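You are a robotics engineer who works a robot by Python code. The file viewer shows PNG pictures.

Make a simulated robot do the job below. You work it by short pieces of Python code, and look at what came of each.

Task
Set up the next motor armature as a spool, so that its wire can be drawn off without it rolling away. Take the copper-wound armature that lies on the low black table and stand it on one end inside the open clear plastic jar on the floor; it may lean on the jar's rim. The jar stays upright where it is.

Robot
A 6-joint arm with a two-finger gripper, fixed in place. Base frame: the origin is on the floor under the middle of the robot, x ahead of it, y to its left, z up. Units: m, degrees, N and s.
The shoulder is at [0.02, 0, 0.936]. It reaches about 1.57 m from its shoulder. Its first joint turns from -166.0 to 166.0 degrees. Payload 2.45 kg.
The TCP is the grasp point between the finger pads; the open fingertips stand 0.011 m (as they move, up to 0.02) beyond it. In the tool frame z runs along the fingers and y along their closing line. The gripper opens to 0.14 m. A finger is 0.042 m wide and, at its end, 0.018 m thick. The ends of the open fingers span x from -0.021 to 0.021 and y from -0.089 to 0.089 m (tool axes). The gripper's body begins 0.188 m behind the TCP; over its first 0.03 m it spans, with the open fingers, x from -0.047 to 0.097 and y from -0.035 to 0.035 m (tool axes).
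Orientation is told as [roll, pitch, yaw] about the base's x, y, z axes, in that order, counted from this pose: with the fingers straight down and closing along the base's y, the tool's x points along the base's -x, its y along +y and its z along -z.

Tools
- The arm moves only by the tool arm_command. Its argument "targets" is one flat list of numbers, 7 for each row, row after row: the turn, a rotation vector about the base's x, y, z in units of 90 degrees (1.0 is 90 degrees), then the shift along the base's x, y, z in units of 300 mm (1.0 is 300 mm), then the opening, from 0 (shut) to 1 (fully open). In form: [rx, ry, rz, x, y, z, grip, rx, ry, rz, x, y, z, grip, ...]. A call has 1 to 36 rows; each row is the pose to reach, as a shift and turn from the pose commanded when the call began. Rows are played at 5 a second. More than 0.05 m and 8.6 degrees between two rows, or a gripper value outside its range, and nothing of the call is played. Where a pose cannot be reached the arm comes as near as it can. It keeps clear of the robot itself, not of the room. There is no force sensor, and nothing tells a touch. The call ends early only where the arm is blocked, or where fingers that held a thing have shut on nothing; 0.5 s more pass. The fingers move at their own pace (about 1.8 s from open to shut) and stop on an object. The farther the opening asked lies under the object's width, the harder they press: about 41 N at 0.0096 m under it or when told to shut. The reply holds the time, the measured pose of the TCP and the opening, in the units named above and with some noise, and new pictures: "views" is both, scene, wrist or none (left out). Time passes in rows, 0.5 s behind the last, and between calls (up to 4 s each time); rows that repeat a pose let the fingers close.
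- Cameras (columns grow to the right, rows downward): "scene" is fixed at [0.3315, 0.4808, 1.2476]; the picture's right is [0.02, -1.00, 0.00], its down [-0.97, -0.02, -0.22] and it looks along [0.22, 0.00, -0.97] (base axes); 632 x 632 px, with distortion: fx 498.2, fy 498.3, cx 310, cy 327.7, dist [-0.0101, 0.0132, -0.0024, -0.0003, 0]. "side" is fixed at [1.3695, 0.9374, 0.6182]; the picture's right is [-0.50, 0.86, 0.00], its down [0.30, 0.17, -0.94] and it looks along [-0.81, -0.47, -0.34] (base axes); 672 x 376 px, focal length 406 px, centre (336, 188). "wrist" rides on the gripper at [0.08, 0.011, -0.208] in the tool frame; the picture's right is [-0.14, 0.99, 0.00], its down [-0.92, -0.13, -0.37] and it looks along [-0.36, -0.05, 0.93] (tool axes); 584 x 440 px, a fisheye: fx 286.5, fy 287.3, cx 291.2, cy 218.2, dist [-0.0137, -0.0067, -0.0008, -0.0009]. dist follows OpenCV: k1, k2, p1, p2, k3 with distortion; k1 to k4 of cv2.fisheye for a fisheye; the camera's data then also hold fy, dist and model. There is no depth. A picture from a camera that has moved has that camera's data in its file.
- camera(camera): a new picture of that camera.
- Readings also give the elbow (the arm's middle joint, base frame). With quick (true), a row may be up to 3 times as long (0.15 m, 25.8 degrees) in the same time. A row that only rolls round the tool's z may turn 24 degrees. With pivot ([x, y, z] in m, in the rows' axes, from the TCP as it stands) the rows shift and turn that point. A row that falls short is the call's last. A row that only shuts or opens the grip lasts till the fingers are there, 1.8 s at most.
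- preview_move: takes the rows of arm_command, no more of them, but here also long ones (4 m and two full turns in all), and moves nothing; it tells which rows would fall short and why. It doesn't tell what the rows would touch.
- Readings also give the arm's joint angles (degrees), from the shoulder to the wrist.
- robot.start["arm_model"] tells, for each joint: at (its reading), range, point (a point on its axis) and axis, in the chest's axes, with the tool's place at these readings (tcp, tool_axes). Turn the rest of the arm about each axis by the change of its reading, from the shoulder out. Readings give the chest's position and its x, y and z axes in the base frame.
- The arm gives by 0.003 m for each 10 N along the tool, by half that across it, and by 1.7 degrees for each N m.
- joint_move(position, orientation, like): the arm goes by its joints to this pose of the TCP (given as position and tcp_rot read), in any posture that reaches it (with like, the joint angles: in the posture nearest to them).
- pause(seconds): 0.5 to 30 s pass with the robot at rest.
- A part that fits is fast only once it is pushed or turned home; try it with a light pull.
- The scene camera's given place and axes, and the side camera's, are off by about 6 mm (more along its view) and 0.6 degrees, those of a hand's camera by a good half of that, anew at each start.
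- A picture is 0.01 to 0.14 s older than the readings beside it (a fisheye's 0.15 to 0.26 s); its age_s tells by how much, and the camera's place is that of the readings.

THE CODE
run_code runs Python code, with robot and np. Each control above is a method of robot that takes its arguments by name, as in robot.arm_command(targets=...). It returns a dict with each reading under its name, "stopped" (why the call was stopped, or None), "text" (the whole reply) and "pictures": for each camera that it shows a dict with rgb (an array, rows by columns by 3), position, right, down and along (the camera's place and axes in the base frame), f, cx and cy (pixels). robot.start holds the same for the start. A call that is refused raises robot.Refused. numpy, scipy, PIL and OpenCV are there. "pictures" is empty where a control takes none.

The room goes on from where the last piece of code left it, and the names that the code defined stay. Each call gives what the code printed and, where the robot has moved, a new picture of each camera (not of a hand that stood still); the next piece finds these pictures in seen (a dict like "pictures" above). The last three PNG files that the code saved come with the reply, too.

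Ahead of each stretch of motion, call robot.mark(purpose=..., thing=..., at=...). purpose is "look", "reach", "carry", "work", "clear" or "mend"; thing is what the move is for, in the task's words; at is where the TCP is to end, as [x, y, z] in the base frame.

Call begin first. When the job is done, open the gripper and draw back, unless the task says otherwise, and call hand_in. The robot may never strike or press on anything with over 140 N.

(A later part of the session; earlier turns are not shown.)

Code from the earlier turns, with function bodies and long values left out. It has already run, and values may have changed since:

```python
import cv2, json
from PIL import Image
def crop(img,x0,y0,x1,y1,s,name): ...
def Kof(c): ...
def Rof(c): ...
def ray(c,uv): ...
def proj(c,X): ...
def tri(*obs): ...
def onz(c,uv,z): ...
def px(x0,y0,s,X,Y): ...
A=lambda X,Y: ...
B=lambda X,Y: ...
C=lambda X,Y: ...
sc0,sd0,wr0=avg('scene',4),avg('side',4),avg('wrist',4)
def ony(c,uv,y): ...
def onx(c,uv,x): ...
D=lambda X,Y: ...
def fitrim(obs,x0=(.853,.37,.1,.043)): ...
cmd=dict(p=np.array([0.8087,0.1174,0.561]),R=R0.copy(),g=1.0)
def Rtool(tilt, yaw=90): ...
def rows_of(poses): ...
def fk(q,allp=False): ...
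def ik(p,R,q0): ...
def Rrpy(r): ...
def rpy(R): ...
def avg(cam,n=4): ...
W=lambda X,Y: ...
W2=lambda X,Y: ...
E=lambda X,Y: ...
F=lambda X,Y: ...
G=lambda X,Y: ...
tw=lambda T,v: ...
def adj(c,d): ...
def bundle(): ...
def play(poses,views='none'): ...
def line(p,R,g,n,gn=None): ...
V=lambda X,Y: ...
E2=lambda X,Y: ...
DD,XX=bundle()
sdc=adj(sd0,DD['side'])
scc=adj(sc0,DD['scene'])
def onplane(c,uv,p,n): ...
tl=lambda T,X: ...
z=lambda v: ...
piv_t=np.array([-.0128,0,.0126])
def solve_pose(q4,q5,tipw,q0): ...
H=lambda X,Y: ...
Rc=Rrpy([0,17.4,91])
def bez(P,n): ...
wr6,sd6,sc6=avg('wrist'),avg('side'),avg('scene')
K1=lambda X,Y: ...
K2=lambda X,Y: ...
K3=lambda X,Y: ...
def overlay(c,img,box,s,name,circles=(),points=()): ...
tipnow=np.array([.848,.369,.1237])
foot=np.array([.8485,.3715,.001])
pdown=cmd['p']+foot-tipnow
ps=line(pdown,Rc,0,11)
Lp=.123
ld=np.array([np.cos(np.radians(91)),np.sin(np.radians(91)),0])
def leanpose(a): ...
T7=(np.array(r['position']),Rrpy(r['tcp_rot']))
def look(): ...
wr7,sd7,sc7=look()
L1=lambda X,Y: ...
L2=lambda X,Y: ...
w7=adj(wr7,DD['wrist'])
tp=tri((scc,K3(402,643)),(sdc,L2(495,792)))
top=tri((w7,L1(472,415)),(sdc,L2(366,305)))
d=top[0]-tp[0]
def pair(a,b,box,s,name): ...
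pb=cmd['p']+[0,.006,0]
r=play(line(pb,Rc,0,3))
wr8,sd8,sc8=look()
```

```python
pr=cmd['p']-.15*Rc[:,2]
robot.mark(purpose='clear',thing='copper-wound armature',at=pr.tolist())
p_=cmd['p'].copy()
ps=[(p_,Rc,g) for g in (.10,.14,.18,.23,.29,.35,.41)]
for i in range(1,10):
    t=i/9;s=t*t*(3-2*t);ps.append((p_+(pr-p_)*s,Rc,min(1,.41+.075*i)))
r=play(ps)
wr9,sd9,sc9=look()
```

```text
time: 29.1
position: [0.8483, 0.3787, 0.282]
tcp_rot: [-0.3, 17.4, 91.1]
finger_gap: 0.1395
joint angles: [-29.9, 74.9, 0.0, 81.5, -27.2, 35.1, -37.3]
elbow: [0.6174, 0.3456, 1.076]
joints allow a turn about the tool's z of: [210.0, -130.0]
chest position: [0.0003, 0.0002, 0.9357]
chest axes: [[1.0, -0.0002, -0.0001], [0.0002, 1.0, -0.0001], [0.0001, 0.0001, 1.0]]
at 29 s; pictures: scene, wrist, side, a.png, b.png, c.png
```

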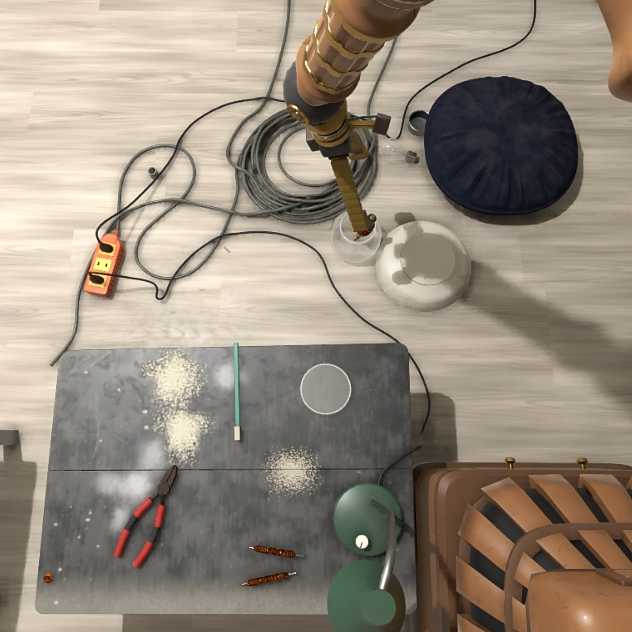

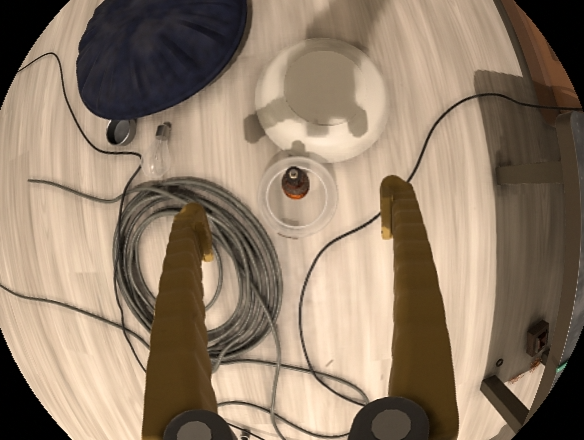

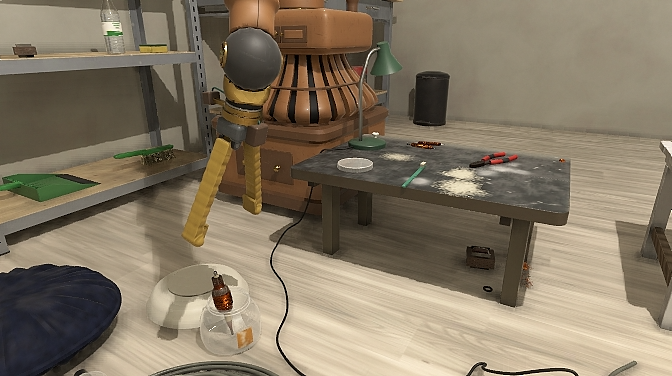

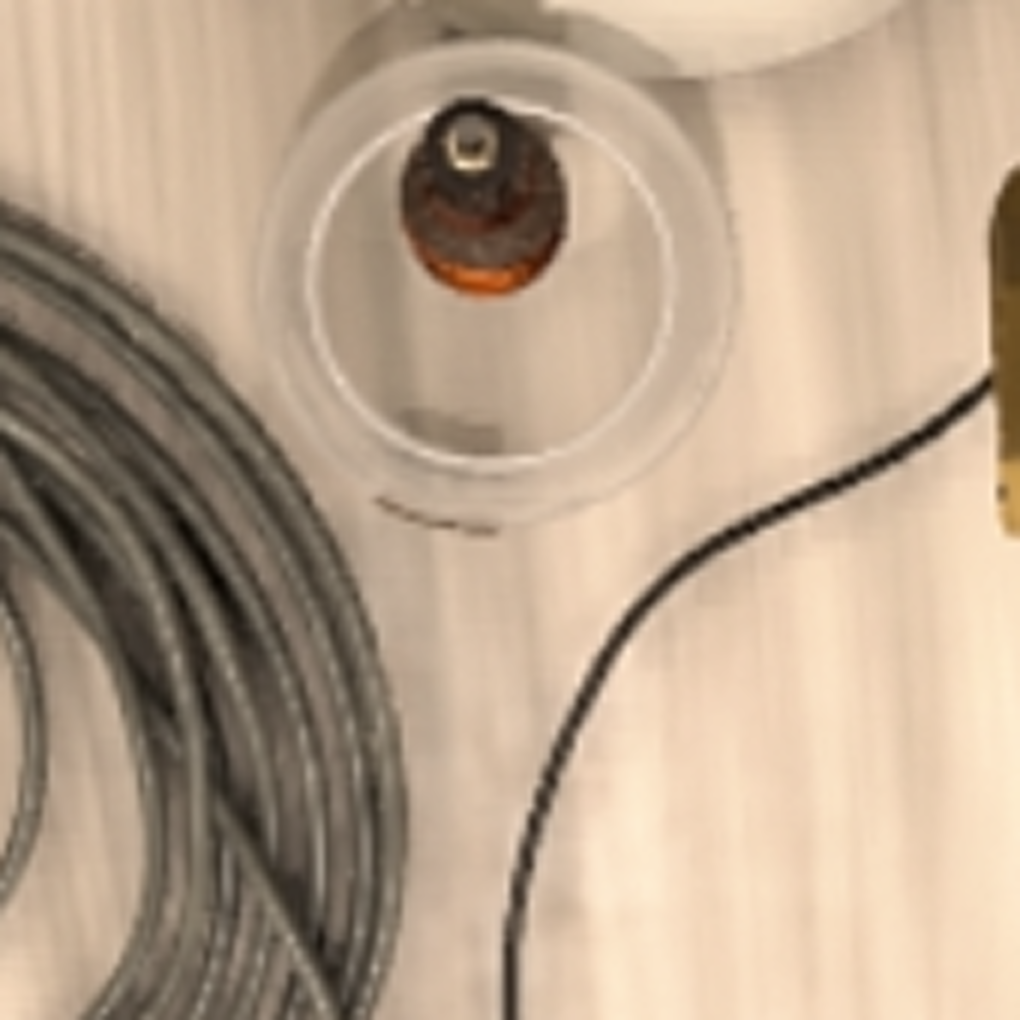

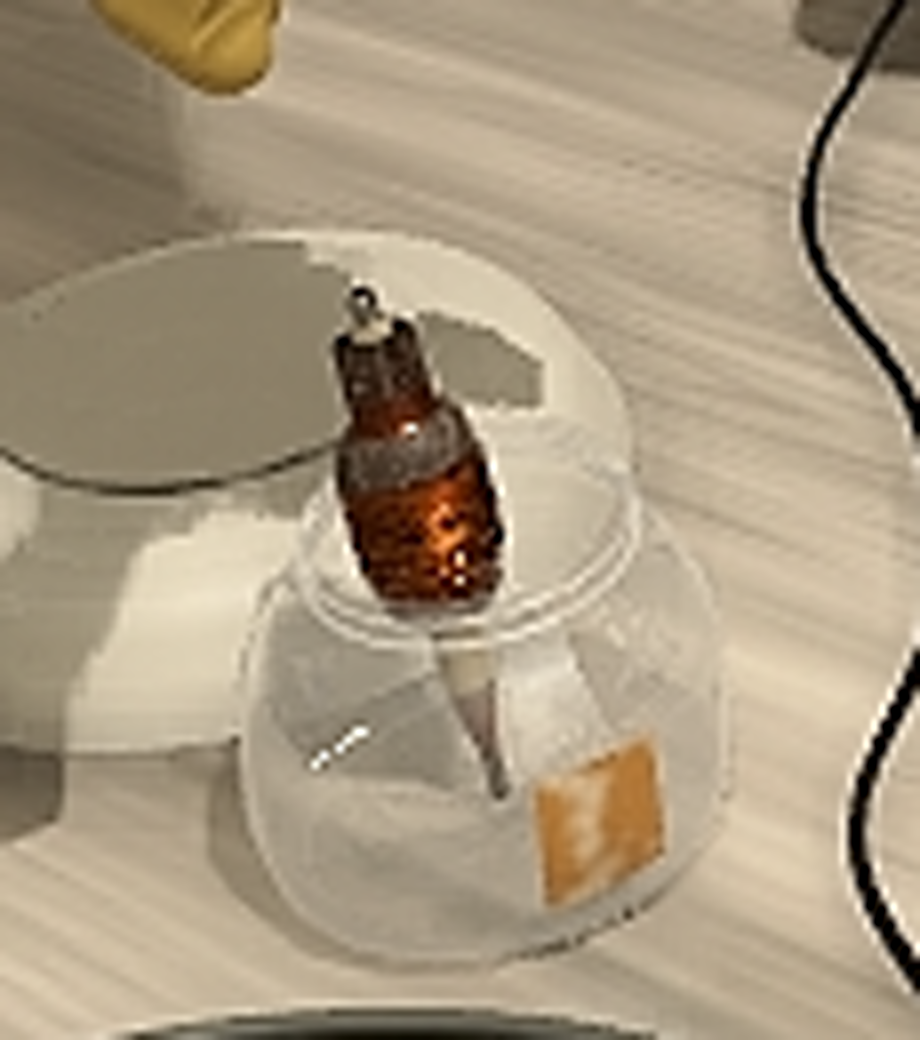

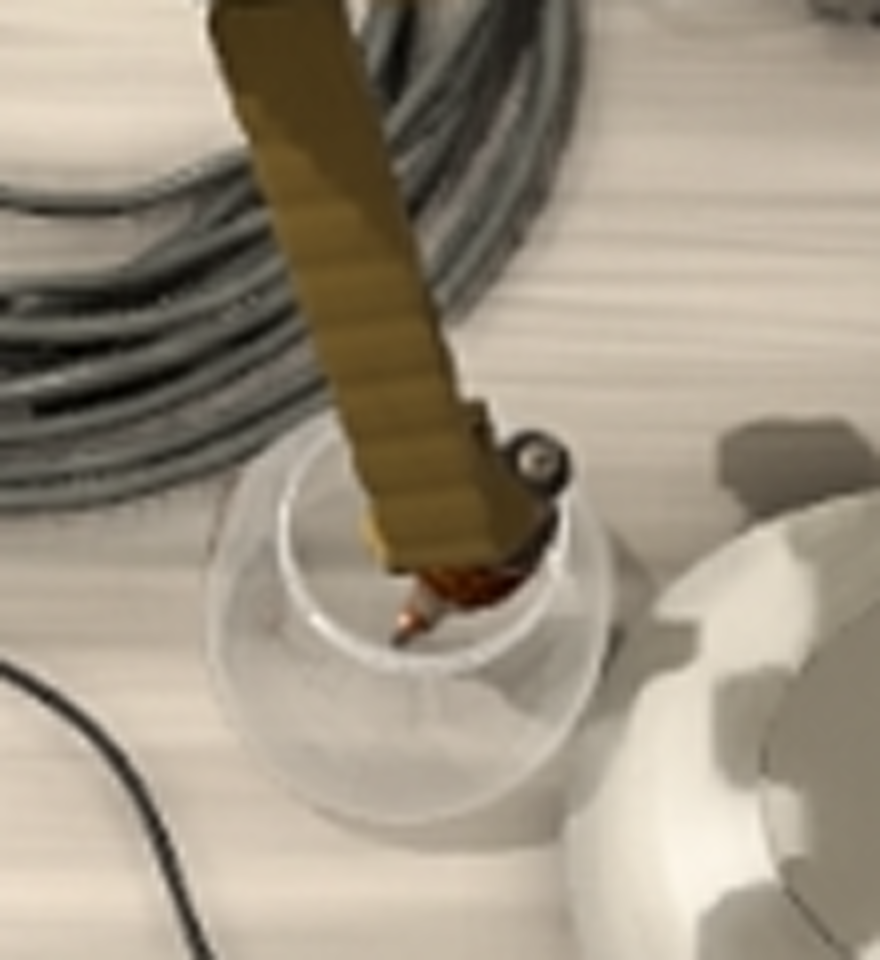

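```python
robot.pause(seconds=3)
wrA,sdA,scA=avg('wrist'),avg('side'),avg('scene')
tp=tri((scc,K3(394,646)),(sdc,L2(502,798)))[0];top=tri((adj(wr9,DD['wrist']),L1(470,135)),(sdc,L2(362,292)),(scc,K3(541,457)))[0]
d=top-tp;print(tp,top,np.linalg.norm(d),np.degrees(np.arccos(d[2]/np.linalg.norm(d))))
pair(sd9['rgb'],sdA['rgb'],(185,260,280,365),8,'a.png')
pair(wr9['rgb'],wrA['rgb'],(245,145,350,250),8,'b.png')
pair(sc0['rgb'],scA['rgb'],(0,0,632,632),1.5,'c.png')
```

```text
[0.8493 0.3658 0.0021] [0.8479 0.3347 0.1528] 0.15393557069534 11.670444813313896
at 32 s; pictures: scene, wrist, side, a.png, b.png, c.png
```

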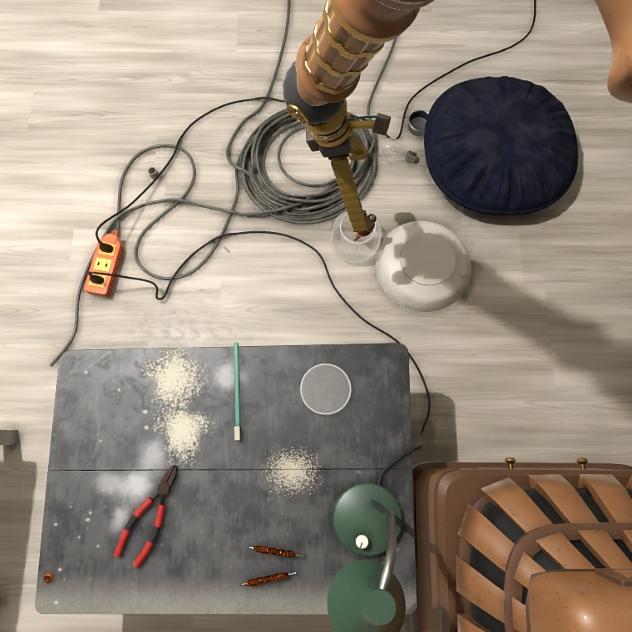

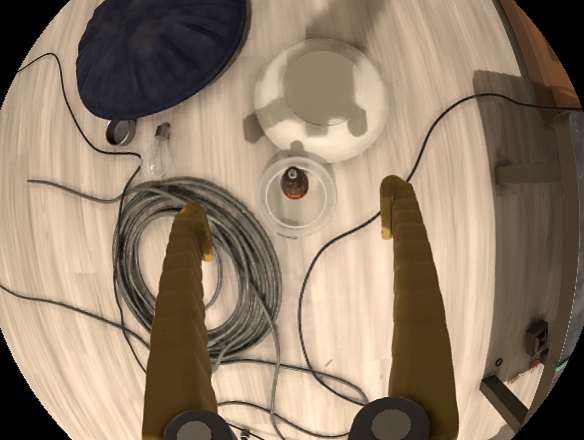

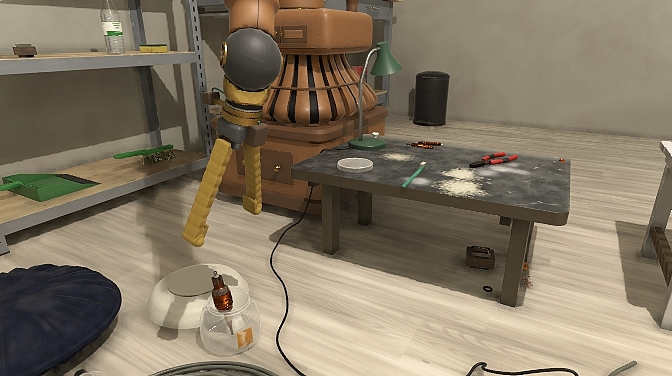

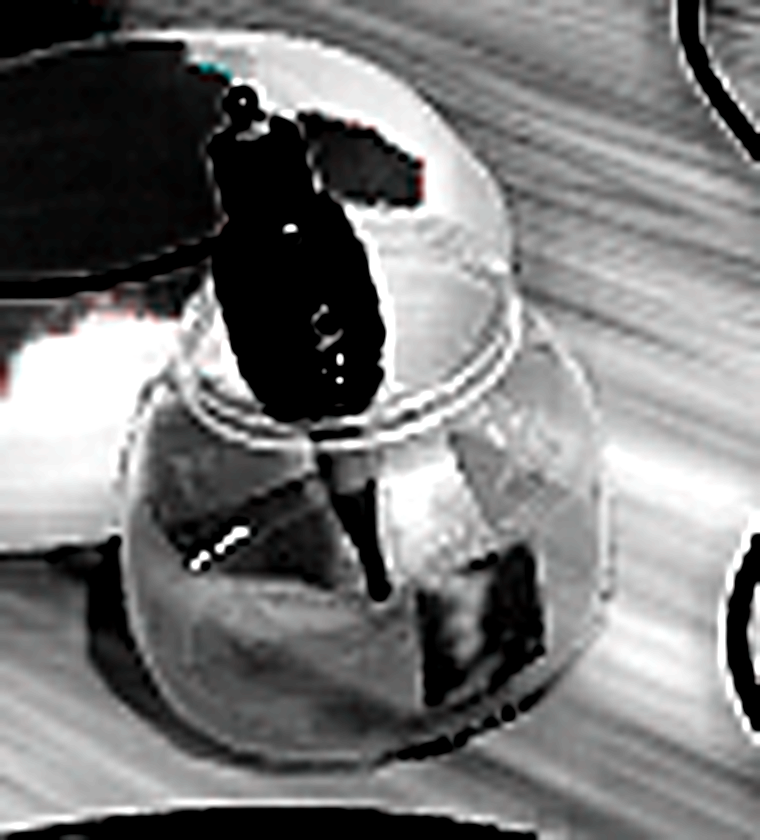

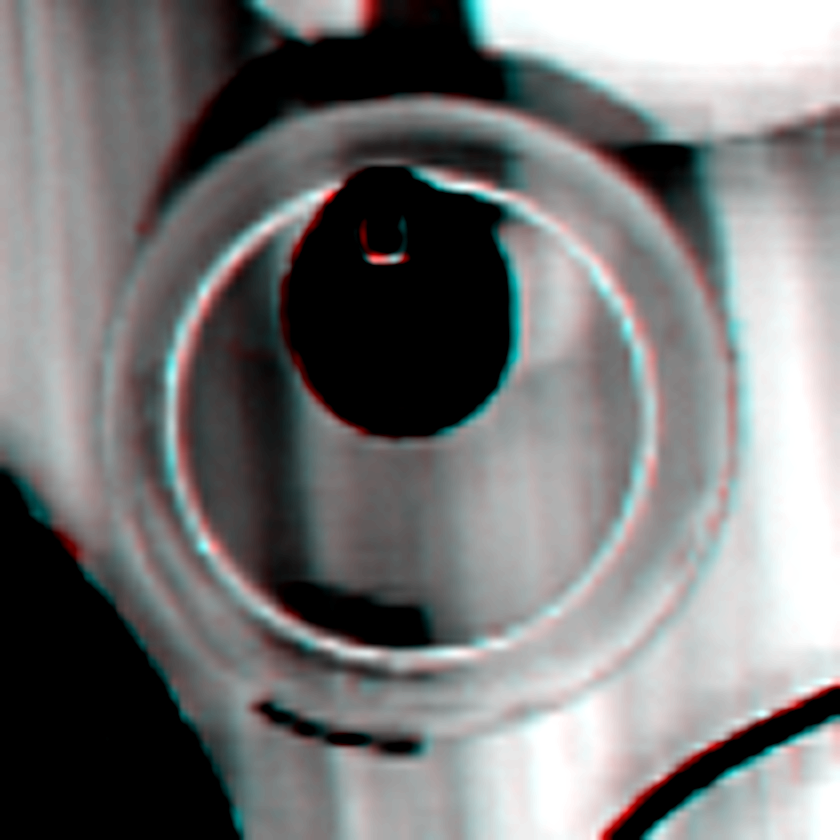

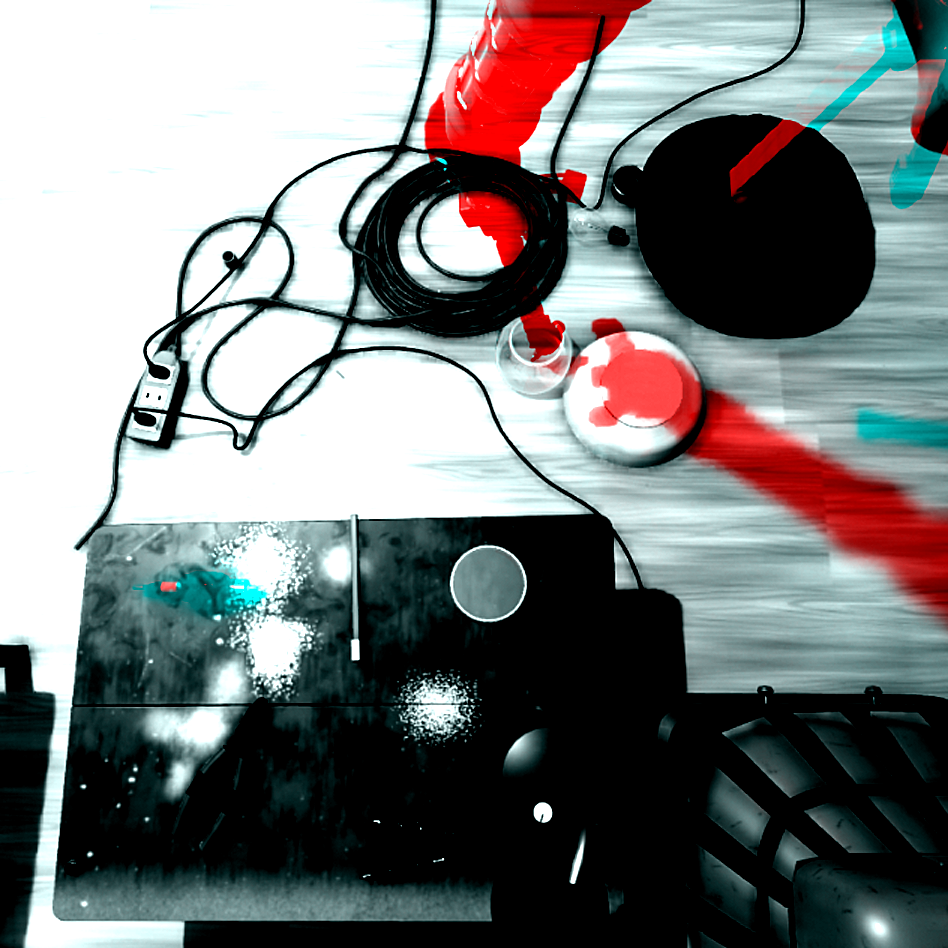

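Request:
hand_in()

```text
Handed in.
```

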